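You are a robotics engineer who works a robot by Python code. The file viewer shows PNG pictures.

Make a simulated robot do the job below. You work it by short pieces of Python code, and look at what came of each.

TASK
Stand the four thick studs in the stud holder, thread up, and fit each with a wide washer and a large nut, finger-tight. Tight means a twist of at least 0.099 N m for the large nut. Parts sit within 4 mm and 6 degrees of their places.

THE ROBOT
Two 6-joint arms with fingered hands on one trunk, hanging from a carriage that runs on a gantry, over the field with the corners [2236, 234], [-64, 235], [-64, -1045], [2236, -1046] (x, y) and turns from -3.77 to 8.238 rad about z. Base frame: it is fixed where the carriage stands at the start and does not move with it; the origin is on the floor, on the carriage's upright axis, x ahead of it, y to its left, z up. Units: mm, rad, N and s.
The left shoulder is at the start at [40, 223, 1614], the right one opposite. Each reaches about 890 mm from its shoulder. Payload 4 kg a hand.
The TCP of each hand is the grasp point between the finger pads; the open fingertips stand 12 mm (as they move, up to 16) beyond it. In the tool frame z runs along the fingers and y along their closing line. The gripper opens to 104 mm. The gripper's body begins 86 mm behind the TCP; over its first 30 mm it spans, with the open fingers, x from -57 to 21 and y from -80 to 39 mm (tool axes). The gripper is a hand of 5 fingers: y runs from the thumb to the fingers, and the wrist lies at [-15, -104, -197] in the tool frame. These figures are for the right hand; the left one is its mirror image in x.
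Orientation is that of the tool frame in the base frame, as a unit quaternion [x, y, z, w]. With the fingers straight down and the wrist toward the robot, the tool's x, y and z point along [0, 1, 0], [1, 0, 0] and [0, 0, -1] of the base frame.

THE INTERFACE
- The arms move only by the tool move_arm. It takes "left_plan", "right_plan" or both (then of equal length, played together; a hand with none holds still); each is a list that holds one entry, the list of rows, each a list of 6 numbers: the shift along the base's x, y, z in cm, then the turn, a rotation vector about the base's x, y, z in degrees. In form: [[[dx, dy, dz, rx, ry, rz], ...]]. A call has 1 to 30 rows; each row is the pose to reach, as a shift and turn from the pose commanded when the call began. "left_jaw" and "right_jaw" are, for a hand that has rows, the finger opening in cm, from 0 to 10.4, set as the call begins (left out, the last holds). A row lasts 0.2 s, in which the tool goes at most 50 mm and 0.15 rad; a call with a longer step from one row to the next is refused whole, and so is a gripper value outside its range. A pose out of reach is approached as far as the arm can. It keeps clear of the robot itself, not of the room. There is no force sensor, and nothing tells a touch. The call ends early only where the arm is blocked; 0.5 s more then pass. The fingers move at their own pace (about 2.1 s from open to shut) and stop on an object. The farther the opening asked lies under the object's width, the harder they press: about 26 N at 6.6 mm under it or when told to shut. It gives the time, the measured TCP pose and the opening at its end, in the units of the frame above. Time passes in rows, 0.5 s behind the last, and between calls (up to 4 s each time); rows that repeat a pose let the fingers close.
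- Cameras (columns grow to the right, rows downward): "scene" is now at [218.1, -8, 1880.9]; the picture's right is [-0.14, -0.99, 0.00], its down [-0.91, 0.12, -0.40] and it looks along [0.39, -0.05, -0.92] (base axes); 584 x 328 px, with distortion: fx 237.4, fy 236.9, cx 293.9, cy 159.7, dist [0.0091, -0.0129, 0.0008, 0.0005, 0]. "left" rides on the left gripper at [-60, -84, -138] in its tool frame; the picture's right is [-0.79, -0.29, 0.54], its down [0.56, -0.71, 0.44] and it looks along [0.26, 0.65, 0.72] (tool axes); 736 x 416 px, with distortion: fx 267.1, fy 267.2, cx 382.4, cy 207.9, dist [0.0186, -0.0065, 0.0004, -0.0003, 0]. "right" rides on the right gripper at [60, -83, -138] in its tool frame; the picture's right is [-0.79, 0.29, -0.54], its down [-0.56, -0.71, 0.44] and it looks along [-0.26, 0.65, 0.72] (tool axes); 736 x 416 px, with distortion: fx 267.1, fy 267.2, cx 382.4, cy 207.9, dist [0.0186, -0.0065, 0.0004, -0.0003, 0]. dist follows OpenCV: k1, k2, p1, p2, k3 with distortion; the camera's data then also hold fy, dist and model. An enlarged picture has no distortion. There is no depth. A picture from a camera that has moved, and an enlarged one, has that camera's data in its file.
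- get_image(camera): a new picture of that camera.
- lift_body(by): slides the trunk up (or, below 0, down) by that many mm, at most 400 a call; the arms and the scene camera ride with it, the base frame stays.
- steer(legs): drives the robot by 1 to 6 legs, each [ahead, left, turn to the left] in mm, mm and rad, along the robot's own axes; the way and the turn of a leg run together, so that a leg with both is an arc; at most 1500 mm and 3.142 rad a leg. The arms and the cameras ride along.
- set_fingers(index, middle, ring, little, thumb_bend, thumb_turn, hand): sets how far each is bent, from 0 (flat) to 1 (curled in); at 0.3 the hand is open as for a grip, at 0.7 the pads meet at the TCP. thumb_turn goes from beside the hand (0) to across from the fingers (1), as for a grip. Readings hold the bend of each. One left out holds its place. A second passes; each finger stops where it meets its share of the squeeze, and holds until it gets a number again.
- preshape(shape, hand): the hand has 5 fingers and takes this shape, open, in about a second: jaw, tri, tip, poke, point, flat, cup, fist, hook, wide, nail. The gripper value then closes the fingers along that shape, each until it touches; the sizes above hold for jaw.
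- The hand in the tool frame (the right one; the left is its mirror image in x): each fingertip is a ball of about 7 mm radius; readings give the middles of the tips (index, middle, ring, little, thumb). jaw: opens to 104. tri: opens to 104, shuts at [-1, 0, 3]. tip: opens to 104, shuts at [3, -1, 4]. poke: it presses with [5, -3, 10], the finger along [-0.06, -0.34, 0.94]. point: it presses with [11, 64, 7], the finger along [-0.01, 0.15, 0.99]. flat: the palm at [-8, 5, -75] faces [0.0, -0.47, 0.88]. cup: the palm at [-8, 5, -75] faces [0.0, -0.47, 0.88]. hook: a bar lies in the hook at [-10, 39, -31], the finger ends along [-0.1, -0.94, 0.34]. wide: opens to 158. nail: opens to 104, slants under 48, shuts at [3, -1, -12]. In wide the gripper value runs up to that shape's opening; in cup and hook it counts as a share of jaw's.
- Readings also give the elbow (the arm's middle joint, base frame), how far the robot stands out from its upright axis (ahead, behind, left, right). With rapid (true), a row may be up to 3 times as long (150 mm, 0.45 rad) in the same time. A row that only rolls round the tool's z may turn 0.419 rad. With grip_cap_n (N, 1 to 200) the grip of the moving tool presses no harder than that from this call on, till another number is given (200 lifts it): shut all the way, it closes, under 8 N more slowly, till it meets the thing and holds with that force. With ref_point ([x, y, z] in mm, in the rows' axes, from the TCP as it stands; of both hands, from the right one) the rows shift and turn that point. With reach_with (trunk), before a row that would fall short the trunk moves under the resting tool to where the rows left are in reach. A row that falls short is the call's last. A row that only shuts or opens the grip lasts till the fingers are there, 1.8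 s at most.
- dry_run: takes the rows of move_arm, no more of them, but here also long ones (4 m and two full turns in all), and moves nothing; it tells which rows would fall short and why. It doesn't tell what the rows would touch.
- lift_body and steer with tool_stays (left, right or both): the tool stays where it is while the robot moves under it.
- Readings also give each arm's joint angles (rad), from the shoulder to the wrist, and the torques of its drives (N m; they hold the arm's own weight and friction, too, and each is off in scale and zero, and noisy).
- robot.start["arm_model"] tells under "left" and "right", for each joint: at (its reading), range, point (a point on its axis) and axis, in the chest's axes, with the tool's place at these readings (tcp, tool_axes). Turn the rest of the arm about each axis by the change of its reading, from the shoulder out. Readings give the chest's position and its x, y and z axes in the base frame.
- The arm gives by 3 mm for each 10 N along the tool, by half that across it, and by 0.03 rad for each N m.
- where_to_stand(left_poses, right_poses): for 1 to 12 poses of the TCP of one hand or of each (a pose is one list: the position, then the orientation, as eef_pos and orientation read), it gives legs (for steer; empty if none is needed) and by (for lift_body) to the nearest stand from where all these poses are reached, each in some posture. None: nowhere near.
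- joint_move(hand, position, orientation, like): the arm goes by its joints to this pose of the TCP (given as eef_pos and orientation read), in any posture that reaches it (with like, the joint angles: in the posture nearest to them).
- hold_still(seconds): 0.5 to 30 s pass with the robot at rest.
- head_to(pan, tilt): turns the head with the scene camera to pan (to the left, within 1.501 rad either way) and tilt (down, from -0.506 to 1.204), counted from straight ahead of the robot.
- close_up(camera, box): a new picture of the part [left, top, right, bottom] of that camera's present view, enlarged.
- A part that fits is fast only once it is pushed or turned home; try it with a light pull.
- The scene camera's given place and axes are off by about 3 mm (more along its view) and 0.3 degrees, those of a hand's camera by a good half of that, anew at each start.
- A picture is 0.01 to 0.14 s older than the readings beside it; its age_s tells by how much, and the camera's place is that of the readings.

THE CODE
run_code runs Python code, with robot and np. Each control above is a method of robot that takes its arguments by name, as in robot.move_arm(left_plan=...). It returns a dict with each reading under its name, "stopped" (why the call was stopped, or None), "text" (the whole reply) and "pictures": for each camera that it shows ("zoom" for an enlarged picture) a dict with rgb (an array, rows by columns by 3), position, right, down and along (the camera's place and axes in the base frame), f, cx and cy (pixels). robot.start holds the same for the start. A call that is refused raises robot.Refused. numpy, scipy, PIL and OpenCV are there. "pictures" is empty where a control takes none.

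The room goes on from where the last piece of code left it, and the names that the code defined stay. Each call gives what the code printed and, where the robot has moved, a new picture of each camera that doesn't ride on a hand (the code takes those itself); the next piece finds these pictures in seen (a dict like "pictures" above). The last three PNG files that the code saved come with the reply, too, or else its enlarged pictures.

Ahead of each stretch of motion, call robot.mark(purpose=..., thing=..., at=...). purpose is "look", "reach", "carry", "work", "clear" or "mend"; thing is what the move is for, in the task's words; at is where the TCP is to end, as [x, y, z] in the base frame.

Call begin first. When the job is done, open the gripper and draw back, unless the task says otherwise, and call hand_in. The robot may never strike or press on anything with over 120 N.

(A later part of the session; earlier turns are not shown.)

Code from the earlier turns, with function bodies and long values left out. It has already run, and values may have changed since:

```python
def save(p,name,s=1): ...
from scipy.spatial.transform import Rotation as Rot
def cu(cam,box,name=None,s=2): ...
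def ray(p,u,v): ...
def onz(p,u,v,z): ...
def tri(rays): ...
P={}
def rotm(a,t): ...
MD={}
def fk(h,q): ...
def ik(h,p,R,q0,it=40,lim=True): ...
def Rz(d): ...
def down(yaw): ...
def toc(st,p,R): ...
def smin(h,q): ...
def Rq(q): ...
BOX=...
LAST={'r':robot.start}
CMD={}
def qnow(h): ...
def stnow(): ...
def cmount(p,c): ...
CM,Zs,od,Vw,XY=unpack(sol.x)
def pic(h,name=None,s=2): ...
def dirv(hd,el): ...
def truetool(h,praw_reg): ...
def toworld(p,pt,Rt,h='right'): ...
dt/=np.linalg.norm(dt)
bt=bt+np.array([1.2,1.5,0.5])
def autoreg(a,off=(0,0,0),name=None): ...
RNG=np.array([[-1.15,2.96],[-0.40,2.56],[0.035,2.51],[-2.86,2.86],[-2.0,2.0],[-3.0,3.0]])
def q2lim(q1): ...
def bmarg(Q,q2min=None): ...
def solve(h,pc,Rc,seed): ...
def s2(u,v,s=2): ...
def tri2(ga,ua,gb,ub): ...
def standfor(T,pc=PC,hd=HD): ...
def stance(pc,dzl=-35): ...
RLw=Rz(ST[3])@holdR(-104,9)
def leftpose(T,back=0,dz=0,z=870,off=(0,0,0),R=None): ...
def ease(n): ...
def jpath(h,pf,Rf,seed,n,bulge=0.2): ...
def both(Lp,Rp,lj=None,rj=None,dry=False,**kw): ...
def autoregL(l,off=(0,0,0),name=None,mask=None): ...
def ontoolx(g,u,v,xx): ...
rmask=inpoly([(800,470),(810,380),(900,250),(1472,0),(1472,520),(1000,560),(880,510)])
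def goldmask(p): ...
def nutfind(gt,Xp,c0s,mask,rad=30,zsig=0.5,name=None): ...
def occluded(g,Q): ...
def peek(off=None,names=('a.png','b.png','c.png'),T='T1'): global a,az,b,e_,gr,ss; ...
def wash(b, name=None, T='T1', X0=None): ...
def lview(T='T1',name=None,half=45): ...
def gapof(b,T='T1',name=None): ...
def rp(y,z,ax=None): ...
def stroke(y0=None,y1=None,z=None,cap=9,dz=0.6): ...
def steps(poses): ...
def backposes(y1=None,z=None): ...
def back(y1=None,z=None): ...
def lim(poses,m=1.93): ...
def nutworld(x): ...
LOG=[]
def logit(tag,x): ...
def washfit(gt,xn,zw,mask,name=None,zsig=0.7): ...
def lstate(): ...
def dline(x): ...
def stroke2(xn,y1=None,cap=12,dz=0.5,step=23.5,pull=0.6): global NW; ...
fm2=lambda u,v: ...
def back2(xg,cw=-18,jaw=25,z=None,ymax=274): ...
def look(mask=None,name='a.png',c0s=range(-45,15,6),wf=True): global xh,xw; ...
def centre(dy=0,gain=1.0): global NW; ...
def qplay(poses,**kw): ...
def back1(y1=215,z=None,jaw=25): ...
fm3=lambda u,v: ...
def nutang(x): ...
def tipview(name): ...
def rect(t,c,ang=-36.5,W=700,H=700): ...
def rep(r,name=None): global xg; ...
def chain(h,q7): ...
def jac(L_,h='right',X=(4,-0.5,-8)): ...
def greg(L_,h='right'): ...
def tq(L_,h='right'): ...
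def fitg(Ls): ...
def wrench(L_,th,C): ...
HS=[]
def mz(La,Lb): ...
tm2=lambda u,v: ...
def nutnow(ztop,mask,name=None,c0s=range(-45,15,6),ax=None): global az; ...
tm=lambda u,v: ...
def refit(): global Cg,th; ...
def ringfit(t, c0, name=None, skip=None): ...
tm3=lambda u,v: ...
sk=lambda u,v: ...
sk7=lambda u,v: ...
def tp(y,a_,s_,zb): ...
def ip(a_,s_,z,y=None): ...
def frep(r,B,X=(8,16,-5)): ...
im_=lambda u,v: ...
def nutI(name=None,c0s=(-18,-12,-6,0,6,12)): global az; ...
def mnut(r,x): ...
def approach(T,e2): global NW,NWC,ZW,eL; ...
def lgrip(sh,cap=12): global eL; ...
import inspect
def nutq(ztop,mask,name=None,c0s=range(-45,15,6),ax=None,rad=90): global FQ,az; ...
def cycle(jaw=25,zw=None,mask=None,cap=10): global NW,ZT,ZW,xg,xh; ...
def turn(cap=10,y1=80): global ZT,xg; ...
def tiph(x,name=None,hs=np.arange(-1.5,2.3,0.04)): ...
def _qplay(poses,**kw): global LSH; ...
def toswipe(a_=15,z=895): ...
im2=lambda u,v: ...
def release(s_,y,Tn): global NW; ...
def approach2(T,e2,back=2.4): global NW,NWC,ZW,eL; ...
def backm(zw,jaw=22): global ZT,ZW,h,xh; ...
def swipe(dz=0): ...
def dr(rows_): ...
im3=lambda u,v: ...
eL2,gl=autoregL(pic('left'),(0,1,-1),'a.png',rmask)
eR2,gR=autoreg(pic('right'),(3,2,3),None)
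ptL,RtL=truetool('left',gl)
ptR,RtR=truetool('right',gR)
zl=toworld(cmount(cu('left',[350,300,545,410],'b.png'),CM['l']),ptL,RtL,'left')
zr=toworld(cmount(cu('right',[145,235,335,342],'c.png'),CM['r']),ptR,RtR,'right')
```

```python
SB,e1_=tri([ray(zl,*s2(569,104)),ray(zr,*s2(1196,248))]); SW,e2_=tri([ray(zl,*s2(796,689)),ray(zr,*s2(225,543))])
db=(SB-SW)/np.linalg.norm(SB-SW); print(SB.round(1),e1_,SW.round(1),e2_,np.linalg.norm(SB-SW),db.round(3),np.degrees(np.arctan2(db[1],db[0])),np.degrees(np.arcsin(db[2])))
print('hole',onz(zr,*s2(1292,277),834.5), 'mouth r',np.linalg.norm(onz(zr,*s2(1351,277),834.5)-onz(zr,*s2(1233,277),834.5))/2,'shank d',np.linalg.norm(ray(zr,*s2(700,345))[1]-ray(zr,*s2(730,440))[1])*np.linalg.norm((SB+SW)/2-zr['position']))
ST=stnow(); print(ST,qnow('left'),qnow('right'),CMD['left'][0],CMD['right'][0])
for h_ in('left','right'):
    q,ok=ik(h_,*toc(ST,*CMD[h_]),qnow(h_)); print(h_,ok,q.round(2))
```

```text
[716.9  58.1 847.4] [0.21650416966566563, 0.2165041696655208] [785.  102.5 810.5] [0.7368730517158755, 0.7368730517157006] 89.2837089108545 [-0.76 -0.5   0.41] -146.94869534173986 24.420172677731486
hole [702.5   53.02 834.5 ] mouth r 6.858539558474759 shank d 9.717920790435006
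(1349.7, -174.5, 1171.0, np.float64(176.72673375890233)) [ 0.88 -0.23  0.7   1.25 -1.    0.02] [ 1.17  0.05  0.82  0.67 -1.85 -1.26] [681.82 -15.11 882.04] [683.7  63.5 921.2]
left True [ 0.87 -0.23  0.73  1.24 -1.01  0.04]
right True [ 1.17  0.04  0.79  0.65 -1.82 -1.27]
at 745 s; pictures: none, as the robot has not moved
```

```python
DT=RLw.T@[0,0,-1.]; GL=63.5; G=SB-GL*db; GT=np.array([1.0,0.3,1.6])
def pickR(roll):
    y=np.cross([0,0,-1.],db); y/=np.linalg.norm(y); Wm=np.array([db,y,np.cross(db,y)]).T; ty=np.array([0,1.,0]); ty-=DT*(ty@DT); ty/=np.linalg.norm(ty); Tm=np.array([DT,ty,np.cross(DT,ty)]).T
    return rotm(db,np.radians(roll))@Wm@Tm.T
def LH(w):
    g=(w-6)/2; L_=[]
    for x in(-6,10): L_+=[((x,10+g,3),7.5),((x,24+g*.9,-10),9),((x*1.2,36+g*.6,-32),10),((x*1.4,22,-78),13)]
    L_+=[((27,-5,-62),7.5),((28,5,-45),9),((30,28,-42),10),((31,20,-82),12),((43,-8,-68),7.5),((44,2,-54),9),((48,22,-52),10),((48,14,-88),12),((0,-9-g,3),7.5),((0,-28-g*.8,-12),10),((0,-46-g*.5,-40),14),((-2,-50,-80),22),((15,-15,-110),42),((15,-55,-145),42),((15,-104,-197),48),((-60,-84,-138),22)]
    return L_
BX={'table':([-600,-58,700],[2400,540,798.3]),'holder':([497,32.8,790],[727.5,72.5,834.5]),'tab':([727,41,790],[752,65,808]),'rack':([437,163,790],[788,303,812]),'tray':([876,-21,790],[968,96,828])}
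for k in('T1','T2','T3'): BX[k]=(P[k]-[5,5,70],P[k]+[5,5,0]); BX[k+'w']=(P[k]-[11,11,10],P[k]+[11,11,-2])
def lclear(p,R,sph):
    C=np.array([c for c,_ in sph],float)@R.T+p; rr_=np.array([r_ for _,r_ in sph]); best=(1e9,)
    for k,(a,b) in BX.items():
        d=np.linalg.norm(np.maximum(0,np.maximum(np.array(a)-C,C-np.array(b))),axis=1)-rr_; j=d.argmin()
        if d[j]<best[0]: best=(round(float(d[j]),1),k,sph[j][0])
    return best
STUD=[(tuple(GT+DT*s_),5) for s_ in np.arange(-20,GL-4,8)]+[(tuple(GT+DT*(GL-4)),5),(tuple(GT-DT*28),11)]
def carry(Rk,phi,hz=17,n=16):
    Rf=Rz(phi-73)@RLw; rv=Rot.from_matrix(Rf@Rk.T).as_rotvec(); Gf=P['H4']+[0,0,GL+hz]; out=[(G+[0,0,4]-Rk@GT,Rk),(G+[0,0,16]-Rk@GT,Rk)]
    st=np.ones(n); st[0]=0.5; st[-1]=0.5; ss=np.cumsum(st)/st.sum()
    for s_ in ss:
        R=Rot.from_rotvec(rv*s_).as_matrix()@Rk; fx=np.clip((s_-0.25)/0.75,0,1); fx=fx*fx*(3-2*fx); fz=1-(1-min(1,s_/0.8))**1.6
        g_=np.r_[G[:2]+(Gf[:2]-G[:2])*fx,G[2]+28+(Gf[2]-G[2]-28)*fz]; out.append((g_-R@GT,R))
    return out
def track_(h_,poses,q):
    mm=9; sm=9
    for p,R in poses:
        q,ok=ik(h_,*toc(ST,p,R),q)
        if not ok: return -1,0,q
        mm=min(mm,float(bmarg(q[None])[0])); sm=min(sm,smin(h_,q))
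    return round(mm,2),round(sm,3),q
print(G.round(1))
for roll in(-30,-20,-10,0,10,20):
    Rk=pickR(roll)
    for phi in(73,90):
        c=carry(Rk,phi); mm,sm,q=track_('left',c[::-1]+[(G-Rk@GT,Rk)],qnow('left'))
        print(roll,phi,'wrist',(G+Rk@[15,-104,-197]).round(),'turn',round(np.degrees(np.linalg.norm(Rot.from_matrix(c[-1][1]@Rk.T).as_rotvec()))),mm,sm,q.round(2),'pick',lclear(G-Rk@GT,Rk,LH(30)),'hand',min(lclear(p,R,LH(6)) for p,R in c[2:])[:2],'stud',min(lclear(p,R,STUD) for p,R in c[2:])[:2])
```

```text
[765.4  89.7 821.1]
-30 73 wrist [921. -34. 922.] turn 115 -1 0 [ 0.79 -0.27  0.92  1.02 -0.98  0.21] pick (0.0, 'tray', (-60, -84, -138)) hand (4.5, 'T3w') stud (16.0, 'holder')
-30 90 wrist [921. -34. 922.] turn 116 -1 0 [ 0.53 -0.27  1.33  0.59 -0.85  0.46] pick (0.0, 'tray', (-60, -84, -138)) hand (17.2, 'T3w') stud (16.0, 'holder')
-20 73 wrist [919.  -7. 951.] turn 116 -1 0 [ 0.79 -0.27  0.92  1.02 -0.98  0.21] pick (7.1, 'table', (0, -21.0, 3)) hand (4.5, 'T3w') stud (16.0, 'holder')
-20 90 wrist [919.  -7. 951.] turn 118 -1 0 [ 0.53 -0.27  1.33  0.59 -0.85  0.46] pick (7.1, 'table', (0, -21.0, 3)) hand (17.2, 'T3w') stud (16.0, 'holder')
-10 73 wrist [913.  23. 975.] turn 117 -1 0 [ 0.79 -0.27  0.92  1.02 -0.98  0.21] pick (10.3, 'table', (0, -21.0, 3)) hand (4.5, 'T3w') stud (16.0, 'holder')
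-10 90 wrist [913.  23. 975.] turn 120 -1 0 [ 0.53 -0.27  1.33  0.59 -0.85  0.46] pick (10.3, 'table', (0, -21.0, 3)) hand (17.2, 'T3w') stud (16.0, 'holder')
0 73 wrist [903.  55. 994.] turn 119 -1 0 [ 0.79 -0.27  0.92  1.02 -0.98  0.21] pick (10.3, 'table', (-6, 22.0, 3)) hand (4.5, 'T3w') stud (16.0, 'holder')
0 90 wrist [903.  55. 994.] turn 123 -1 0 [ 0.53 -0.27  1.33  0.59 -0.85  0.46] pick (10.3, 'table', (-6, 22.0, 3)) hand (17.2, 'T3w') stud (16.0, 'holder')
10 73 wrist [ 888.   88. 1008.] turn 121 -1 0 [ 0.79 -0.27  0.92  1.02 -0.98  0.21] pick (6.9, 'table', (-6, 22.0, 3)) hand (4.5, 'T3w') stud (16.0, 'holder')
10 90 wrist [ 888.   88. 1008.] turn 126 -1 0 [ 0.53 -0.27  1.33  0.59 -0.85  0.46] pick (6.9, 'table', (-6, 22.0, 3)) hand (17.2, 'T3w') stud (16.0, 'holder')
20 73 wrist [ 871.  122. 1015.] turn 124 -1 0 [ 0.79 -0.27  0.92  1.02 -0.98  0.21] pick (3.7, 'table', (-6, 22.0, 3)) hand (4.5, 'T3w') stud (16.0, 'holder')
20 90 wrist [ 871.  122. 1015.] turn 130 -1 0 [ 0.53 -0.27  1.33  0.59 -0.85  0.46] pick (3.7, 'table', (-6, 22.0, 3)) hand (17.2, 'T3w') stud (16.0, 'holder')
at 745 s; pictures: none, as the robot has not moved
```

```python
Rk=pickR(-10); c=carry(Rk,85); q=qnow('left')
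for p,R in c[::-1]:
    pc,Rc=toc(ST,p,R); q,ok=ik('left',pc,Rc,q); pp,RR,_,_=fk('left',q); print(p.round(),ok,q.round(2),np.linalg.norm(pp-pc).round(2),round(smin('left',q),3))
```

```text
Traceback (most recent call last):
  File "code418", line 3, in <module>
    pc,Rc=toc(ST,p,R); q,ok=ik('left',pc,Rc,q); pp,RR,_,_=fk('left',q); print(p.round(),ok,q.round(2),np.linalg.norm(pp-pc).round(2),round(smin('left',q),3))
                                                                                                                                           ~~~~^^^^^^^^^^
  File "code10", line 41, in smin
    J=jac(h,q); J[:3]/=300; return np.linalg.svd(J)[1][-1]
  File "code296", line 11, in jac
    pts,axs,Ts,p,R=chain(h,L_[h+'_joint angles']); c=p+R@np.array(X)
                              ~^~~~~~~~~~~~~~~~
numpy._core._exceptions._UFuncNoLoopError: ufunc 'add' did not contain a loop with signature matching types (dtype('float64'), dtype('<U13')) -> None
at 745 s; pictures: none, as the robot has not moved
```

```python
def smin(h,q):
    pp,RR,pts,axs=fk(h,q); return float(np.linalg.svd(np.vstack([np.cross(axs,pp-pts).T/300,axs.T]),compute_uv=False)[-1])
q=qnow('left')
for p,R in c[::-1]:
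    pc,Rc=toc(ST,p,R); q,ok=ik('left',pc,Rc,q); pp,RR,_,_=fk('left',q); print(p.round(),ok,q.round(2),np.linalg.norm(pp-pc).round(2),round(smin('left',q),3))
print(MD['left']['rng'])
```

```text
[703.  51. 916.] False [ 0.59 -0.27  1.23  0.72 -0.89  0.4 ] 152.35 0.305
[704.  52. 916.] False [ 0.6  -0.27  1.24  0.68 -0.91  0.37] 156.68 0.317
[706.  53. 916.] False [ 0.61 -0.27  1.27  0.59 -0.97  0.31] 170.87 0.344
[711.  56. 917.] False [ 0.61 -0.27  1.31  0.49 -1.03  0.24] 192.05 0.377
[718.  60. 916.] False [ 0.6  -0.27  1.37  0.38 -1.1   0.17] 219.68 0.414
[725.  65. 914.] False [ 0.59 -0.27  1.43  0.26 -1.17  0.08] 253.18 0.45
[734.  70. 911.] False [ 0.57 -0.27  1.5   0.13 -1.25 -0.02] 292.9 0.478
[742.  75. 908.] False [ 0.55 -0.27  1.58 -0.02 -1.33 -0.14] 339.88 0.48
[750.  80. 903.] False [ 0.54 -0.27  1.68 -0.21 -1.43 -0.29] 398.38 0.461
[757.  84. 898.] False [ 0.55 -0.27  1.84 -0.6  -1.56 -0.53] 507.79 0.43
[762.  87. 892.] False [-0.02 -0.27  1.69 -2.19 -0.33 -0.46] 450.35 0.195
[766.  89. 885.] False [ 0.4  -0.27  1.49 -2.37 -1.29 -0.39] 569.86 0.422
[767.  90. 878.] False [ 0.23 -0.27  1.84 -2.48 -0.75 -0.75] 582.1 0.437
[767.  90. 871.] False [ 0.04 -0.27  1.57 -2.64 -0.68 -0.57] 445.15 0.4
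[767.  90. 863.] False [ 0.06 -0.27  1.57 -1.43 -0.54 -1.71] 505.94 0.194
[767.  90. 854.] False [ 0.48 -0.27  1.58 -1.44 -1.35 -1.55] 621.54 0.437
[767.  90. 838.] False [ 0.34 -0.27  1.65 -1.82 -1.11 -1.12] 627.25 0.42
[767.  90. 826.] False [ 0.17 -0.27  1.56 -1.98 -0.79 -1.1 ] 547.24 0.341
[[-1.15  2.97]
 [-0.27  2.57]
 [ 0.03  2.51]
 [-2.86  2.86]
 [-2.01  2.01]
 [-3.    3.  ]]
at 745 s; pictures: none, as the robot has not moved
```

```python
def track_(h_,poses,q,st=None,pr=False):
    mm=9; sm=9; st=st or ST; mq=0
    for i,(p,R) in enumerate(poses):
        q_=q; q,ok=ik(h_,*toc(st,p,R),q,lim=False)
        if not ok: return -1,0,q,0
        m=np.minimum(q-RNG[:,0],RNG[:,1]-q); m[1]=q[1]-q2lim(q[0]); m[2]-=0.2
        if i: mq=max(mq,np.abs(q-q_).max())
        mm=min(mm,float(m.min())); sm=min(sm,smin(h_,q))
        if pr: print(p.round(),q.round(2),m.min().round(2),round(smin(h_,q),3))
    return round(mm,2),round(sm,3),q,round(mq,2)
for dst in((0,0,0),(0,60,0),(-60,60,0),(0,60,60),(-60,0,60),(0,120,0)):
  st=(ST[0]+dst[0],ST[1]+dst[1],ST[2]+dst[2],ST[3])
  for roll in(-15,-5):
    Rk=pickR(roll)
    for phi in(78,90):
        c=carry(Rk,phi); mm,sm,q,mq=track_('left',[(c[-1][0]-[0,0,47],c[-1][1])]+c[::-1]+[(G-Rk@GT,Rk)],qnow('left'),st)
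        print(dst,roll,phi,mm,sm,mq,q.round(2))
```

```text
(0, 0, 0) -15 78 -0.73 0.16 0.18 [ 0.39 -0.92  0.95 -0.78 -0.51 -0.73]
(0, 0, 0) -15 90 -0.73 0.166 0.15 [ 0.39 -0.92  0.95 -0.78 -0.51 -0.73]
(0, 0, 0) -5 78 -0.66 0.16 0.18 [ 0.53 -0.9   0.77 -1.03 -0.66 -0.41]
(0, 0, 0) -5 90 -0.66 0.196 0.15 [ 0.53 -0.9   0.77 -1.03 -0.66 -0.41]
(0, 60, 0) -15 78 -0.75 0.223 0.15 [ 0.28 -0.92  1.24 -0.52 -0.65 -1.09]
(0, 60, 0) -15 90 -0.75 0.232 0.13 [ 0.28 -0.92  1.24 -0.52 -0.65 -1.09]
(0, 60, 0) -5 78 -0.71 0.223 0.15 [ 0.38 -0.92  1.08 -0.84 -0.72 -0.77]
(0, 60, 0) -5 90 -0.72 0.24 0.13 [ 0.38 -0.92  1.08 -0.84 -0.72 -0.77]
(-60, 60, 0) -15 78 -1.0 0.199 0.15 [ 0.   -1.14  1.45 -0.52 -0.6  -1.42]
(-60, 60, 0) -15 90 -1.0 0.199 0.15 [ 0.   -1.14  1.45 -0.52 -0.6  -1.42]
(-60, 60, 0) -5 78 -0.97 0.206 0.14 [ 0.08 -1.12  1.29 -0.95 -0.63 -0.98]
(-60, 60, 0) -5 90 -0.98 0.206 0.13 [ 0.08 -1.12  1.29 -0.95 -0.63 -0.98]
(0, 60, 60) -15 78 -0.66 0.11 0.28 [ 0.29 -0.83  1.1  -0.5  -0.5  -1.02]
(0, 60, 60) -15 90 -0.66 0.18 0.18 [ 0.29 -0.83  1.1  -0.5  -0.5  -1.02]
(0, 60, 60) -5 78 -0.64 0.11 0.28 [ 0.38 -0.83  0.93 -0.87 -0.59 -0.64]
(0, 60, 60) -5 90 -0.65 0.19 0.18 [ 0.38 -0.83  0.93 -0.87 -0.59 -0.64]
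(-60, 0, 60) -15 78 -0.84 0.105 0.18 [ 0.13 -0.97  1.02 -0.87 -0.35 -0.81]
(-60, 0, 60) -15 90 -0.85 0.105 0.17 [ 0.13 -0.97  1.02 -0.87 -0.35 -0.81]
(-60, 0, 60) -5 78 -0.82 0.163 0.19 [ 0.24 -0.95  0.86 -1.25 -0.5  -0.37]
(-60, 0, 60) -5 90 -0.83 0.163 0.18 [ 0.24 -0.95  0.86 -1.25 -0.5  -0.37]
(0, 120, 0) -15 78 -0.7 0.256 0.14 [ 0.23 -0.88  1.46 -0.35 -0.79 -1.28]
(0, 120, 0) -15 90 -0.71 0.297 0.14 [ 0.23 -0.88  1.46 -0.35 -0.79 -1.28]
(0, 120, 0) -5 78 -0.71 0.256 0.14 [ 0.3  -0.9   1.32 -0.66 -0.82 -1.02]
(0, 120, 0) -5 90 -0.72 0.288 0.13 [ 0.3  -0.9   1.32 -0.66 -0.82 -1.02]
at 745 s; pictures: none, as the robot has not moved
```

```python
DT=np.array([np.cos(np.radians(5)),0,np.sin(np.radians(5))]); STUD=[(tuple(GT+DT*s_),5) for s_ in np.arange(-20,GL-4,8)]+[(tuple(GT+DT*(GL-4)),5),(tuple(GT-DT*28),11)]
def finR(phi): z=dirv(phi,-5); x_=dirv(phi,-95); return np.array([x_,np.cross(z,x_),z]).T
src=inspect.getsource(carry).replace('Rf=Rz(phi-73)@RLw','Rf=finR(phi)'); exec(src)
res=[]
for dst in[(dx,dy,150,dh) for dx in(-60,0,60) for dy in(200,260,320) for dh in(0,-10)]:
  st=(ST[0]+dst[0],ST[1]+dst[1],ST[2]+dst[2],ST[3]+dst[3])
  for roll in(-12,):
    Rk=pickR(roll)
    for phi in(85,100,115):
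        c=carry(Rk,phi); mm,sm,q,mq=track_('left',[(c[-1][0]-[0,0,47],c[-1][1])]+c[::-1]+[(G-Rk@GT,Rk),(G-Rk@GT-45*Rk[:,2],Rk)],qnow('left'),st)
        if mm>0: print(dst,roll,phi,mm,sm,mq,q.round(2))
for phi in(85,100,115):
    c=carry(Rk,phi); print(phi,round(np.degrees(np.linalg.norm(Rot.from_matrix(c[-1][1]@Rk.T).as_rotvec()))),'pick',lclear(G-Rk@GT,Rk,LH(30)),'hand',min(lclear(p,R,LH(6)) for p,R in c[2:]),'end',lclear(c[-1][0]-[0,0,47],c[-1][1],LH(26)),'stud',min(lclear(p,R,STUD) for p,R in c[2:])[:2])
```

```text
(0, 320, 150, -10) -12 85 0.01 0.117 0.37 [-0.   -0.2   1.85  0.2  -0.96 -1.11]
(0, 320, 150, -10) -12 100 0.01 0.173 0.29 [-0.   -0.2   1.85  0.2  -0.96 -1.11]
(0, 320, 150, -10) -12 115 0.01 0.083 0.58 [-0.   -0.2   1.85  0.2  -0.96 -1.11]
(60, 320, 150, -10) -12 100 0.08 0.086 0.42 [ 0.16 -0.12  1.66  0.24 -0.92 -1.08]
(60, 320, 150, -10) -12 115 0.08 0.099 0.56 [ 0.16 -0.12  1.66  0.24 -0.92 -1.08]
85 119 pick (9.6, 'table', (0, -21.0, 3)) hand (13.3, 'T3w', (12.0, 36.0, -32)) end (12.9, 'T3', (-6, 33.0, -10)) stud (16.0, 'holder')
100 123 pick (9.6, 'table', (0, -21.0, 3)) hand (19.9, 'T3w', (10, 24.0, -10)) end (16.6, 'holder', (10, 33.0, -10)) stud (16.0, 'holder')
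115 127 pick (9.6, 'table', (0, -21.0, 3)) hand (25.7, 'T3w', (10, 24.0, -10)) end (16.9, 'holder', (10, 20.0, 3)) stud (16.0, 'holder')
at 745 s; pictures: none, as the robot has not moved
```

```python
def RHs(w): return [((-c[0],c[1],c[2]),r_) for c,r_ in LH(w)]
GT=np.array([-1.0,0.3,1.6])
def setA(a):
    global DT,STUD,AA
    AA=a; DT=np.array([np.cos(np.radians(a)),0,np.sin(np.radians(a))]); STUD=[(tuple(GT+DT*s_),5) for s_ in np.arange(-20,GL-4,8)]+[(tuple(GT+DT*(GL-4)),5),(tuple(GT-DT*28),11)]
def finR(phi): z=dirv(phi,-AA); x_=dirv(phi,-90-AA); return np.array([x_,np.cross(z,x_),z]).T
def elb(h_,q,st): pts=fk(h_,q)[2]; return np.array(st[:3])+Rz(st[3])@pts[2]
setA(6); print(elb('right',qnow('right'),ST),LAST['r']['right_elbow'])
for dst in[(dx,0,dz_) for dx in(0,80,160) for dz_ in(60,150,240)]:
  st=(ST[0]+dst[0],ST[1]+dst[1],ST[2]+dst[2],ST[3])
  for roll in(0,):
    Rk=pickR(roll); pre=[(G-Rk@GT-45*Rk[:,2],Rk),(G-Rk@GT,Rk)]
    sols=[q for q in [solve('right',*toc(st,*pre[0]),sd)[0] for sd in([1,-0.3,1.2,-0.6,-1.5,0.9],[0.3,0,1.5,-1,-1,0])]]
    for phi in(140,165,190):
        c=carry(Rk,phi); ps=pre+c+[(c[-1][0]-[0,0,32],c[-1][1])]; mm,sm,q,mq=track_('right',ps,sols[0],st)
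        if mm>-0.15: print(dst,roll,phi,mm,sm,mq,sols[0].round(2),q.round(2),elb('right',sols[0],st).round(),elb('right',q,st).round())
for phi in(140,165,190):
    c=carry(Rk,phi); print(phi,round(np.degrees(np.linalg.norm(Rot.from_matrix(c[-1][1]@Rk.T).as_rotvec()))),'pick',lclear(G-Rk@GT,Rk,RHs(30)),'hand',min(lclear(p,R,RHs(6)) for p,R in c[2:]),'end',lclear(c[-1][0]-[0,0,32],c[-1][1],RHs(26)),'stud',min(lclear(p,R,STUD) for p,R in c[2:])[:2])
```

```text
[ 996.12   85.96 1063.46] [996.9, 85.1, 1063.0]
(0, 0, 60) 0 165 -0.1 0.183 0.35 [ 0.22 -0.19  1.79 -0.43 -1.23  1.06] [ 0.17 -0.03  1.72  0.85 -0.6  -2.33] [1215.   -8.  908.] [1235.   45.  897.]
(0, 0, 60) 0 190 -0.05 0.211 0.39 [ 0.22 -0.19  1.79 -0.43 -1.23  1.06] [ 0.31  0.25  1.53  1.51 -0.95 -2.68] [1215.   -8.  908.] [1197.  142.  922.]
(80, 0, 60) 0 140 -0.05 0.02 1.18 [ 0.43 -0.15  1.47 -0.43 -1.14  1.15] [ 0.43 -0.06  1.04 -2.32 -0.03  0.76] [1229.    8.  935.] [1231.   40.  931.]
(80, 0, 60) 0 165 -0.02 0.109 0.47 [ 0.43 -0.15  1.47 -0.43 -1.14  1.15] [ 0.41 -0.02  1.39  0.96 -0.54 -2.45] [1229.    8.  935.] [1237.   52.  928.]
(80, 0, 60) 0 190 0.01 0.142 0.5 [ 0.43 -0.15  1.47 -0.43 -1.14  1.15] [ 0.6   0.19  1.09  1.54 -0.99 -2.87] [1229.    8.  935.] [1190.  128.  970.]
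140 142 pick (9.6, 'table', (-10, 22.0, 3)) hand (19.6, 'tray', (60, -84, -138)) end (-10.3, 'tray', (60, -84, -138)) stud (16.0, 'holder')
165 155 pick (9.6, 'table', (-10, 22.0, 3)) hand (18.8, 'tray', (60, -84, -138)) end (-7.8, 'tray', (60, -84, -138)) stud (16.0, 'holder')
190 168 pick (9.6, 'table', (-10, 22.0, 3)) hand (13.0, 'tray', (60, -84, -138)) end (16.6, 'table', (60, -84, -138)) stud (16.0, 'holder')
at 745 s; pictures: none, as the robot has not moved
```

```python
GT=np.array([1.0,0.3,1.6]); setA(5); PK=(np.array([760,215,945.]),down(238))
res=[]
for dst in[(dx,dy,0,dh) for dx in(-60,-20,20,60) for dy in(0,60,120,160) for dh in(-25,-33,-41)]:
  st=(ST[0]+dst[0],ST[1]+dst[1],ST[2],ST[3]+dst[3])
  mr,sr,qr,_=track_('right',[PK],qnow('right'),st)
  if mr<0.02: continue
  for roll in(-12,0):
    Rk=pickR(roll)
    for phi in(73,85,100):
        c=carry(Rk,phi); mm,sm,q,mq=track_('left',[(c[-1][0]-[0,0,47],c[-1][1])]+c[::-1]+[(G-Rk@GT,Rk),(G-Rk@GT-45*Rk[:,2],Rk)],qnow('left'),st)
        if mm>0: res.append((dst,roll,phi,mm,sm,mq,q.round(2),mr,qr.round(2),elb('left',q,st).round()))
res.sort(key=lambda a:-min(a[3],a[7],0.1)-a[4])
for a in res[:16]: print(*a)
print(len(res), track_('right',[PK],qnow('right')))
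```

```text
0 (0.09, 0.316, array([ 0.89,  0.42,  1.36,  0.97, -1.91, -0.86]), 0)
at 745 s; pictures: none, as the robot has not moved
```

```python
Rk=pickR(-8)
for dst in[(dx,dy,0,dh) for dx in(-40,30,100) for dy in(0,80,160) for dh in(-25,-40)]:
    st=(ST[0]+dst[0],ST[1]+dst[1],ST[2],ST[3]+dst[3]); mr,sr,qr,_=track_('right',[PK],qnow('right'),st)
    c=carry(Rk,85); mm,sm,q,mq=track_('left',[(c[-1][0]-[0,0,47],c[-1][1])]+c[::-1]+[(G-Rk@GT,Rk),(G-Rk@GT-45*Rk[:,2],Rk)],qnow('left'),st)
    print(dst,'L',mm,sm,mq,q.round(2),'R',mr,qr.round(2))
```

```text
(-40, 0, 0, -25) L -0.64 0.275 0.14 [ 0.28 -0.85  1.56 -0.82 -0.94 -0.71] R 0.17 [ 1.18 -0.14  0.85  0.6  -1.83 -1.16]
(-40, 0, 0, -40) L -0.39 0.225 0.16 [ 0.27 -0.6   1.81 -0.72 -1.12 -0.59] R -1 [ 1.33 -0.38  0.49  0.52 -1.66 -1.24]
(-40, 80, 0, -25) L -0.61 0.255 0.16 [ 0.18 -0.82  1.85 -0.65 -1.05 -0.94] R 0.1 [ 1.04 -0.3   1.09  0.49 -1.9  -1.04]
(-40, 80, 0, -40) L -0.31 0.159 0.26 [ 0.15 -0.52  2.07 -0.57 -1.24 -0.72] R -1 [ 1.27 -0.51  0.57  0.46 -1.65 -1.17]
(-40, 160, 0, -25) L -0.48 0.198 0.22 [ 0.12 -0.69  2.09 -0.47 -1.23 -1.04] R -0.07 [ 0.96 -0.47  1.2   0.34 -1.91 -0.99]
(-40, 160, 0, -40) L -1 0 0 [-0.42  0.79  1.91 -0.22  0.09  2.45] R -0.26 [ 1.18 -0.66  0.69  0.35 -1.66 -1.09]
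(30, 0, 0, -25) L -0.37 0.226 0.17 [ 0.49 -0.63  1.41 -0.65 -1.01 -0.6 ] R -1 [ 1.57 -0.16  0.02  0.6  -1.43 -1.34]
(30, 0, 0, -40) L -0.13 0.176 0.2 [ 0.41 -0.37  1.69 -0.54 -1.19 -0.5 ] R -1 [ 1.53 -0.38  0.09  0.55 -1.42 -1.23]
(30, 80, 0, -25) L -0.34 0.223 0.18 [ 0.37 -0.56  1.69 -0.5  -1.14 -0.78] R -1 [ 1.37 -0.28  0.42  0.54 -1.55 -1.15]
(30, 80, 0, -40) L -0.04 0.117 0.3 [ 0.28 -0.24  1.94 -0.39 -1.3  -0.57] R -1 [ 1.27 -0.5   0.58  0.41 -1.59 -1.05]
(30, 160, 0, -25) L -0.21 0.196 0.21 [ 0.29 -0.42  1.93 -0.32 -1.28 -0.85] R -0.02 [ 1.31 -0.42  0.51  0.47 -1.54 -1.06]
(30, 160, 0, -40) L -1 0 0 [-0.24  0.97  1.85  1.9  -0.01  0.55] R -1 [ 1.53 -0.6   0.09  0.53 -1.31 -1.07]
(100, 0, 0, -25) L -0.13 0.161 0.23 [ 0.67 -0.46  1.19 -0.51 -0.99 -0.51] R -1 [ 1.57 -0.18  0.02  0.55 -1.39 -1.27]
(100, 0, 0, -40) L 0.09 0.144 0.25 [ 0.54 -0.19  1.51 -0.39 -1.16 -0.44] R -1 [ 1.57 -0.38  0.02  0.52 -1.33 -1.15]
(100, 80, 0, -25) L -0.09 0.188 0.21 [ 0.54 -0.37  1.49 -0.36 -1.12 -0.67] R -1 [ 1.57 -0.28  0.02  0.55 -1.32 -1.17]
(100, 80, 0, -40) L 0.18 0.116 0.32 [ 0.4  -0.05  1.77 -0.23 -1.28 -0.48] R -1 [ 1.49 -0.48  0.16  0.48 -1.33 -1.02]
(100, 160, 0, -25) L 0.01 0.196 0.22 [ 0.44 -0.23  1.72 -0.19 -1.25 -0.74] R -1 [ 1.42 -0.39  0.31  0.46 -1.39 -1.01]
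(100, 160, 0, -40) L 0.33 0.074 0.27 [ 0.25  0.18  1.98 -0.04 -1.34 -0.41] R -1 [ 1.2  -0.59  0.63  0.29 -1.52 -0.85]
at 745 s; pictures: none, as the robot has not moved
```

```python
import inspect
p=robot.get_image(camera='scene')['pictures']['scene']; save(p,'s.png',2)
pl=pic('left','l.png'); pr=pic('right','r.png')
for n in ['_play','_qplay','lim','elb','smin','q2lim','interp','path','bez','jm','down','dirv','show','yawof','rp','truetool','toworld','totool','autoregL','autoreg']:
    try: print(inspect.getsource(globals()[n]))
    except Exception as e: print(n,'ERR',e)
print(BX); print(RNG); print(ST,GT,GL,G if 'G' in globals() else None)
print(LAST['r']['text'])
```

```text
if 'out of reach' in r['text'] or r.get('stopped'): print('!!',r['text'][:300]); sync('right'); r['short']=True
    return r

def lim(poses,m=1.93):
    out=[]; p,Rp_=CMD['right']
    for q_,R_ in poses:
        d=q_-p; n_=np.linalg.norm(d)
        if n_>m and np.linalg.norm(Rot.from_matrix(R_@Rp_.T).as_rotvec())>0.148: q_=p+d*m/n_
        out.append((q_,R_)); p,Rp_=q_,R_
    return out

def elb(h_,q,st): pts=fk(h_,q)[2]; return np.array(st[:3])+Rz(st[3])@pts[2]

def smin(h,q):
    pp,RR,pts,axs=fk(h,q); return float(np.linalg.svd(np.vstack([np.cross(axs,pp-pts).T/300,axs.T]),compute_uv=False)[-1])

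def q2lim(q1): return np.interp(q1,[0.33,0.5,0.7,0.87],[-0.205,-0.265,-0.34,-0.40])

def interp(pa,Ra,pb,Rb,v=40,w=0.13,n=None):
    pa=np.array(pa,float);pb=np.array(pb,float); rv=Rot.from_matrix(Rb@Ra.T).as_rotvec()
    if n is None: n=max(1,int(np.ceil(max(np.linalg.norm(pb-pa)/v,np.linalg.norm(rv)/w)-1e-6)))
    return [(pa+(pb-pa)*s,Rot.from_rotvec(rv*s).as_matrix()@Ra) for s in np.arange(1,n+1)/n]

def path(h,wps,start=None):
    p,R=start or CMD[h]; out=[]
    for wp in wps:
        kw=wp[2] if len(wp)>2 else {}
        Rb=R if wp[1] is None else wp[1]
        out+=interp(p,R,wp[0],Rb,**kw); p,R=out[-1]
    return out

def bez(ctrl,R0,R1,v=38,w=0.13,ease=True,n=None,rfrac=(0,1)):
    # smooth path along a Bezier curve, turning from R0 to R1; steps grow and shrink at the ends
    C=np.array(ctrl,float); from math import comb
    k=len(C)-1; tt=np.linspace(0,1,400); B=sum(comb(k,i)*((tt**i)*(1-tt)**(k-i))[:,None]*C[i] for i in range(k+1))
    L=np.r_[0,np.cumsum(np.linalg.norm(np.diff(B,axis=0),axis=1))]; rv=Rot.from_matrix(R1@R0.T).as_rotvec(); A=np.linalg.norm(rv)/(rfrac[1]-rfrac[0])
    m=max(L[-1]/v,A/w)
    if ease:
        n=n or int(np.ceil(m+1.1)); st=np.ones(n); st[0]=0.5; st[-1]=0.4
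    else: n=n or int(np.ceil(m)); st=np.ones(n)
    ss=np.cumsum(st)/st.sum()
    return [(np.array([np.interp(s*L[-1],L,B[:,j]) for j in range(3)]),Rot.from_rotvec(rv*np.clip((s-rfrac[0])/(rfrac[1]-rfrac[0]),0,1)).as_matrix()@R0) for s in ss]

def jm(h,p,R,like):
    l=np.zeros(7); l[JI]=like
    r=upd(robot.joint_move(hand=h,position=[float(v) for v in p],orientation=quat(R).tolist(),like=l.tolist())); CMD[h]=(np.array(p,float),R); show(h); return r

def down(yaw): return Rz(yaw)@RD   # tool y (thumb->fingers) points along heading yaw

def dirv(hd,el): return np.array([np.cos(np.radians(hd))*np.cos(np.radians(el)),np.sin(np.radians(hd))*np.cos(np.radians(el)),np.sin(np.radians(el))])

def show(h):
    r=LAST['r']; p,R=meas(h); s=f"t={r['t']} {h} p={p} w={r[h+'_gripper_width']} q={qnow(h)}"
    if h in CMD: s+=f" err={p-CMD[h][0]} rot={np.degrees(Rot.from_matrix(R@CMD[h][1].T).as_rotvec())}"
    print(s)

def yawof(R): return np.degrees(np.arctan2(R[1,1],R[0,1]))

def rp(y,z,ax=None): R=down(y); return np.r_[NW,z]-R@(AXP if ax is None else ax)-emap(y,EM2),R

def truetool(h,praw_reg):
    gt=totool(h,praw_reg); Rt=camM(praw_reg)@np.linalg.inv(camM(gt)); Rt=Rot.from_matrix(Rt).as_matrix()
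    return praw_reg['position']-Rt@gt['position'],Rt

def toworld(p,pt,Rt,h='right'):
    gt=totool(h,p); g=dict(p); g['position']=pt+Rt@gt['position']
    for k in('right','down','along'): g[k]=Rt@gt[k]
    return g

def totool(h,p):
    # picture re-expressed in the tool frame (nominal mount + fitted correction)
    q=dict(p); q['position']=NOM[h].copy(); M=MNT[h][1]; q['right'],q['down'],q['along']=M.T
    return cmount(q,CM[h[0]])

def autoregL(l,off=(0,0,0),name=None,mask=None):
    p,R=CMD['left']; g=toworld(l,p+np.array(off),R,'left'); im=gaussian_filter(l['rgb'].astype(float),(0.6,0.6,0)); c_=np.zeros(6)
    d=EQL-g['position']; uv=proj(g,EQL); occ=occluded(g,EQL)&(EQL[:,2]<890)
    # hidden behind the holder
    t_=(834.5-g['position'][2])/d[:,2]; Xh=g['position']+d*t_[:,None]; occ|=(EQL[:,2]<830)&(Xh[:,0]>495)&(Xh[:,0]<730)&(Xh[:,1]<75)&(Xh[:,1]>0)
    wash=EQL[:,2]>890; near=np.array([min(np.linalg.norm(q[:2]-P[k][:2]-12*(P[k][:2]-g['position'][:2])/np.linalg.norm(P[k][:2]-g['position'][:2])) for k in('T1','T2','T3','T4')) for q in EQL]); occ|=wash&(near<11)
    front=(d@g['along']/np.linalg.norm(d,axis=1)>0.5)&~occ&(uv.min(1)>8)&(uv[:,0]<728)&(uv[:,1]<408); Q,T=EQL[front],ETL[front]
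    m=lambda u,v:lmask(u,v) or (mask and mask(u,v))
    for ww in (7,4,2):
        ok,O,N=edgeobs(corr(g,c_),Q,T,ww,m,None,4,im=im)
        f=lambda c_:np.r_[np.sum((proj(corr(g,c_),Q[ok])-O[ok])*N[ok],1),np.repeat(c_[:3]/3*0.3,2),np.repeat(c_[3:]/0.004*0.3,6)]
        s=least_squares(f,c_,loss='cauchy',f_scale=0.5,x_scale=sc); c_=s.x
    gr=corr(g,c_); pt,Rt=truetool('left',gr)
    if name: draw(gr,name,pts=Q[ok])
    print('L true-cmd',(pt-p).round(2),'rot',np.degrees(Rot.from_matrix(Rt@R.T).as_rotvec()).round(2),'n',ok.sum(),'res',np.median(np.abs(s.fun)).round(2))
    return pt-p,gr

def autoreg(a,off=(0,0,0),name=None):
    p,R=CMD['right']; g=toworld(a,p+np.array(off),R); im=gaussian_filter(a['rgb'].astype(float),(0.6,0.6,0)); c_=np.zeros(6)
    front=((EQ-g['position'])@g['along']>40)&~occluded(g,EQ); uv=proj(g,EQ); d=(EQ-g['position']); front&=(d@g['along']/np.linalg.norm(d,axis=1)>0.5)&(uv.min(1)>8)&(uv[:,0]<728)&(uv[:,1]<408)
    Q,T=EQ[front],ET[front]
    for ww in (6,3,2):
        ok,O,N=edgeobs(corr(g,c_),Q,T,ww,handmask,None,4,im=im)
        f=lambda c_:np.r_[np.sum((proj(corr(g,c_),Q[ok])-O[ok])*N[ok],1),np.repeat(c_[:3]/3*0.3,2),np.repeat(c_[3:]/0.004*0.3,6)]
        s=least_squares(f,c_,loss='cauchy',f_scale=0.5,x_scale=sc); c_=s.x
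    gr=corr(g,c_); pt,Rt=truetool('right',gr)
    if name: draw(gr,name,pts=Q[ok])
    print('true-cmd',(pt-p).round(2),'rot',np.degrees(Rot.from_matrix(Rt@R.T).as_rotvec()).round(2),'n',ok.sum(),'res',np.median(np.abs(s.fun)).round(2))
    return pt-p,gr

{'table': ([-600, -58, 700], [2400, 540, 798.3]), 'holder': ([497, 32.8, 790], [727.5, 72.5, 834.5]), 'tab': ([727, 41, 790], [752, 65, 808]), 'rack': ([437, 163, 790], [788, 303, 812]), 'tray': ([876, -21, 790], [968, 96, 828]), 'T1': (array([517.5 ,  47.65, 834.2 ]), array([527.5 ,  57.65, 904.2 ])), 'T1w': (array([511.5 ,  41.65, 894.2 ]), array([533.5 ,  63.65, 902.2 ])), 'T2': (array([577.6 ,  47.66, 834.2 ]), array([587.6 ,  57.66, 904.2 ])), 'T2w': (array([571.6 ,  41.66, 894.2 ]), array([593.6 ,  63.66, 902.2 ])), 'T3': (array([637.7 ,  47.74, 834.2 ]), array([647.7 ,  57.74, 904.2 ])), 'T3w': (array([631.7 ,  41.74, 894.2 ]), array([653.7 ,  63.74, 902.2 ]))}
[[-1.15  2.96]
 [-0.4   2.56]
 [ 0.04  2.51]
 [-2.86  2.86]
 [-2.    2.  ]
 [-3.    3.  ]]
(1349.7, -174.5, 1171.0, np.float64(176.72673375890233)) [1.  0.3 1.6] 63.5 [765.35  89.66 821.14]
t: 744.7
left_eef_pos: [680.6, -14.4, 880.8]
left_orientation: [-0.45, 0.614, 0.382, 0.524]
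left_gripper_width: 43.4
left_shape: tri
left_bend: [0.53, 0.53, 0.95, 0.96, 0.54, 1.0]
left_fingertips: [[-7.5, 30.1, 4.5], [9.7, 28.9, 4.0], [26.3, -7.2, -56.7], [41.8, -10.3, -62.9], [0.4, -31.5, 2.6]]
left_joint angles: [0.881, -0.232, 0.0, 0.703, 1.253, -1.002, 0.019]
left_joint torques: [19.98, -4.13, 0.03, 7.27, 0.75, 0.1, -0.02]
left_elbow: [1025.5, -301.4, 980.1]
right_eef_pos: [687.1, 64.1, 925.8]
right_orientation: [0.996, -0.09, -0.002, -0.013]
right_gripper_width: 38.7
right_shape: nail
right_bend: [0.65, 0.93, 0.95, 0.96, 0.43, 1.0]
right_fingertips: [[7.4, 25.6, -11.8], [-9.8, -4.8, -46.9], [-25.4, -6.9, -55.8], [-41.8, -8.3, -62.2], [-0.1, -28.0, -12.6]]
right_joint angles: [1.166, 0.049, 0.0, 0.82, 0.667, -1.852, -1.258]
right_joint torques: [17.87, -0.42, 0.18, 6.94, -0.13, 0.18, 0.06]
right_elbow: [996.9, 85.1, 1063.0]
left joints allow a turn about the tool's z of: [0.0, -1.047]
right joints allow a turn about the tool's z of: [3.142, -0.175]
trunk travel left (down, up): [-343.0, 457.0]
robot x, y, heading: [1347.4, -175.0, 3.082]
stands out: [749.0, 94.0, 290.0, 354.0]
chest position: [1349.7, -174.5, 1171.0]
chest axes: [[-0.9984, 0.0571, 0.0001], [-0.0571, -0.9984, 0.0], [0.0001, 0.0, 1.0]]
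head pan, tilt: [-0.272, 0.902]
at 745 s; pictures: s.png, l.png, r.png
```

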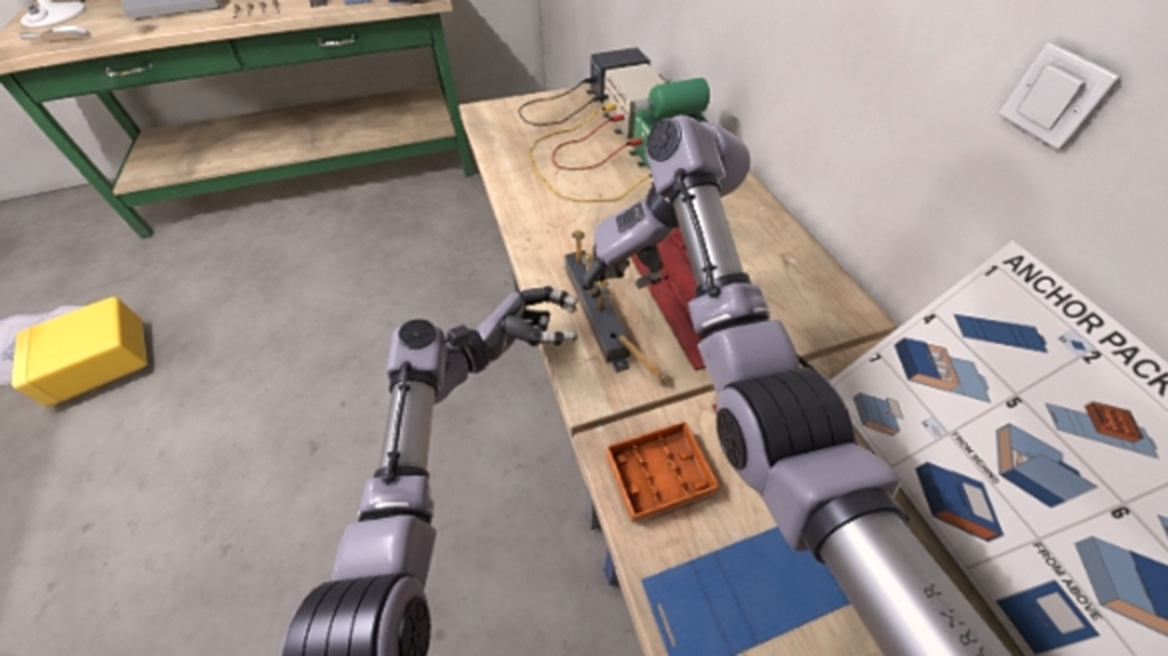

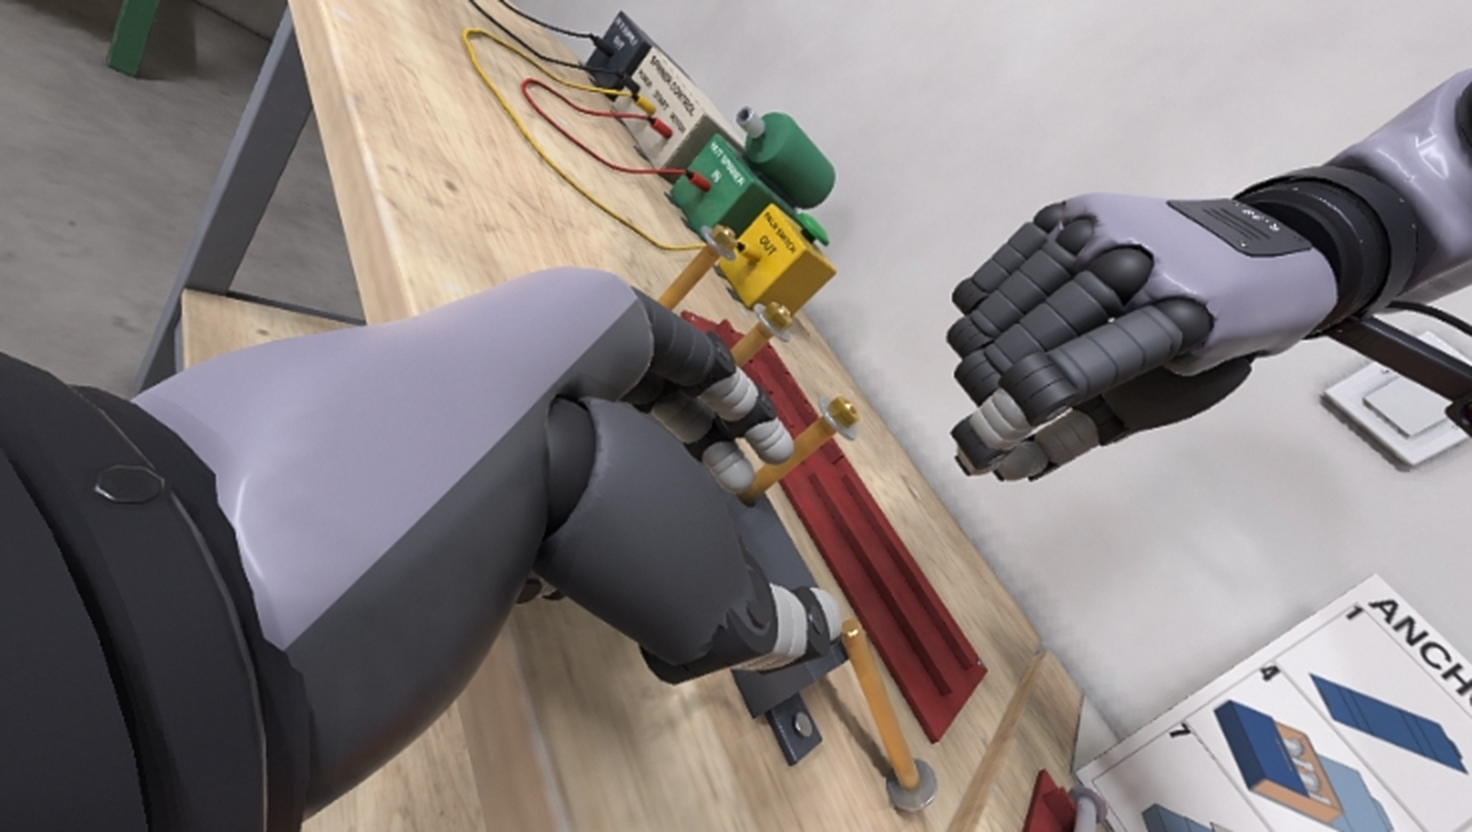

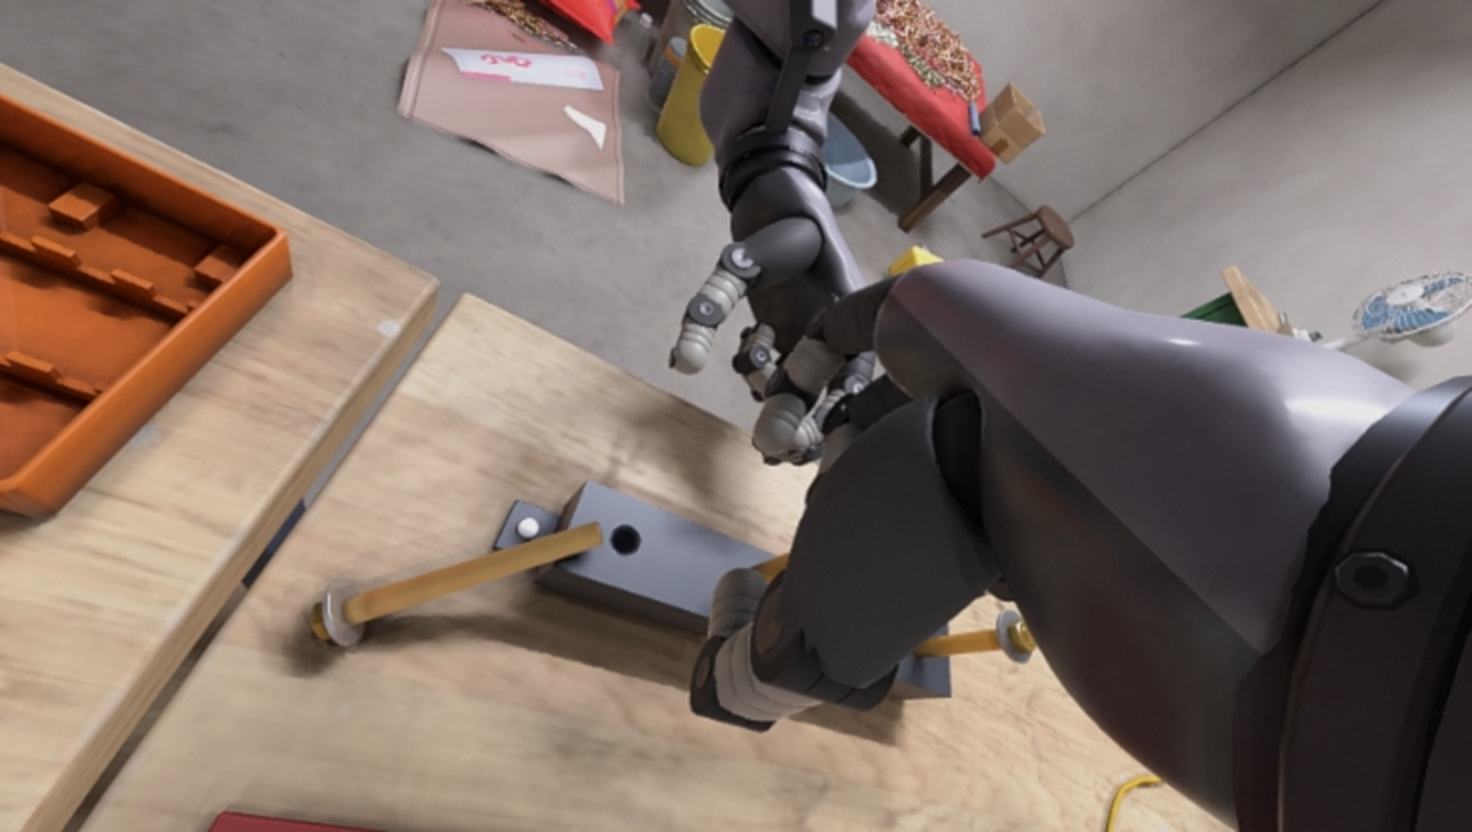

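```python
def pickRR(roll,a):
    # right hand, tool -x toward the plain end
    D=np.array([-np.cos(np.radians(a)),0,np.sin(np.radians(a))])
    y=-np.cross([0,0,-1.],db); y/=np.linalg.norm(y); Wm=np.array([db,y,np.cross(db,y)]).T; ty=np.array([0,1.,0]); Tm=np.array([D,ty,np.cross(D,ty)]).T
    return rotm(db,np.radians(roll))@Wm@Tm.T
def finRR(phi,a):
    z=dirv(phi,-a); x_=dirv(phi,90-a); return np.array([x_,np.cross(z,x_),z]).T
GTR=np.array([-1,0.3,1.6]); qR=np.array(qnow('right'))
print(qR)
for a in (5,15):
  for roll in (-15,-8,0,8,15,25):
    R=pickRR(roll,a); p=G-R@GTR; q,ok=ik('right',*toc(ST,p,R),qR,lim=False)
    print(a,roll,ok,q.round(2),round(smin('right',q),3),elb('right',q,ST).round(),lclear(p,R,RHs(30)),(R@np.array([-np.cos(np.radians(a)),0,np.sin(np.radians(a))])).round(2))
for a in (5,15):
  for phi in (210,230,250,270):
    R=finRR(phi,a); p=np.array([703,52.8,868.5])-R@GTR; q,ok=ik('right',*toc(ST,p,R),[0.9,0.3,0.8,1.0,-1.0,0],lim=False)
    print(a,phi,ok,q.round(2),round(smin('right',q),3),elb('right',q,ST).round(),(p+R@np.array([-15,-104,-197])).round(),lclear(p,R,RHs(30)))
print(MD['right']['pt'])
```

```text
[ 1.17  0.05  0.82  0.67 -1.85 -1.26]
5 -15 True [ 0.6   0.14  1.55  0.78 -1.91 -2.03] 0.424 [1108.  111.  907.] (5.6, 'table', (6, 22.0, 3)) [-0.76 -0.5   0.41]
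5 -8 True [ 0.65  0.19  1.45  0.93 -1.93 -2.04] 0.379 [1098.  127.  920.] (8.0, 'table', (6, 22.0, 3)) [-0.76 -0.5   0.41]
5 0 True [ 0.72  0.22  1.3   1.07 -1.96 -2.07] 0.319 [1084.  140.  938.] (10.7, 'table', (6, 22.0, 3)) [-0.76 -0.5   0.41]
5 8 True [ 0.8   0.24  1.1   1.16 -2.   -2.13] 0.246 [1066.  148.  961.] (10.9, 'table', (0, -21.0, 3)) [-0.76 -0.5   0.41]
5 15 True [ 0.91  0.25  0.85  1.2  -2.03 -2.23] 0.16 [1046.  151.  991.] (8.7, 'table', (0, -21.0, 3)) [-0.76 -0.5   0.41]
5 25 False [ 1.24  0.22  0.13  1.05 -2.04 -2.59] 0.077 [1000.  145. 1091.] (5.6, 'table', (0, -21.0, 3)) [-0.76 -0.5   0.41]
15 -15 True [ 0.51  0.21  1.64  0.93 -1.78 -2.11] 0.447 [1136.  134.  892.] (4.8, 'table', (6, 22.0, 3)) [-0.76 -0.5   0.41]
15 -8 True [ 0.56  0.26  1.54  1.07 -1.8  -2.11] 0.404 [1126.  149.  905.] (7.1, 'table', (6, 22.0, 3)) [-0.76 -0.5   0.41]
15 0 True [ 0.63  0.29  1.39  1.21 -1.84 -2.14] 0.346 [1111.  161.  921.] (9.8, 'table', (6, 22.0, 3)) [-0.76 -0.5   0.41]
15 8 True [ 0.71  0.31  1.21  1.32 -1.89 -2.19] 0.281 [1093.  167.  941.] (10.9, 'table', (0, -21.0, 3)) [-0.76 -0.5   0.41]
15 15 True [ 0.8   0.31  1.    1.38 -1.94 -2.26] 0.209 [1073.  169.  964.] (8.7, 'table', (0, -21.0, 3)) [-0.76 -0.5   0.41]
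15 25 False [ 1.14  0.28  0.26  1.25 -1.99 -2.61] 0.039 [1015.  162. 1061.] (5.6, 'table', (0, -21.0, 3)) [-0.76 -0.5   0.41]
5 210 True [ 0.17 -0.18  1.52 -0.57 -0.2   1.91] 0.059 [1233.   -5.  842.] [928.  62. 872.] (-4.1, 'tray', (-15, -104, -197))
5 230 True [ 0.21  0.04  1.68  0.69 -0.47  0.91] 0.238 [1223.   71.  841.] [911. 138. 872.] (12.9, 'tray', (-15, -104, -197))
5 250 True [ 0.35  0.26  1.51  1.38 -0.73  0.47] 0.235 [1187.  146.  868.] [869. 204. 872.] (11.2, 'rack', (-15, -15, -110))
5 270 True [ 0.62  0.32  1.07  1.69 -1.15  0.12] 0.222 [1115.  170.  922.] [807. 252. 872.] (10.3, 'rack', (-15, -15, -110))
15 210 True [ 0.19 -0.21  1.64 -0.36 -0.47  1.55] 0.221 [1224.  -17.  847.] [924.  60. 906.] (17.4, 'holder', (-10, 22.0, 3))
15 230 True [ 0.24  0.01  1.72  0.45 -0.65  1.  ] 0.33 [1213.   62.  843.] [909. 135. 906.] (17.4, 'holder', (-10, 22.0, 3))
15 250 True [ 0.36  0.23  1.58  1.09 -0.83  0.6 ] 0.289 [1181.  136.  868.] [868. 201. 906.] (17.4, 'holder', (-10, 22.0, 3))
15 270 True [ 0.6   0.31  1.21  1.48 -1.16  0.21] 0.264 [1119.  166.  917.] [807. 248. 906.] (12.3, 'T3', (6, 34.8, -10))
[[  40.  -152.4    0. ]
 [  40.  -223.     0. ]
 [ 271.1 -182.  -253.5]
 [ 343.1 -169.8 -326.7]
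 [ 514.2  -86.5 -435.3]
 [ 547.3  -86.5 -479.2]]
at 745 s; pictures: none, as the robot has not moved
```

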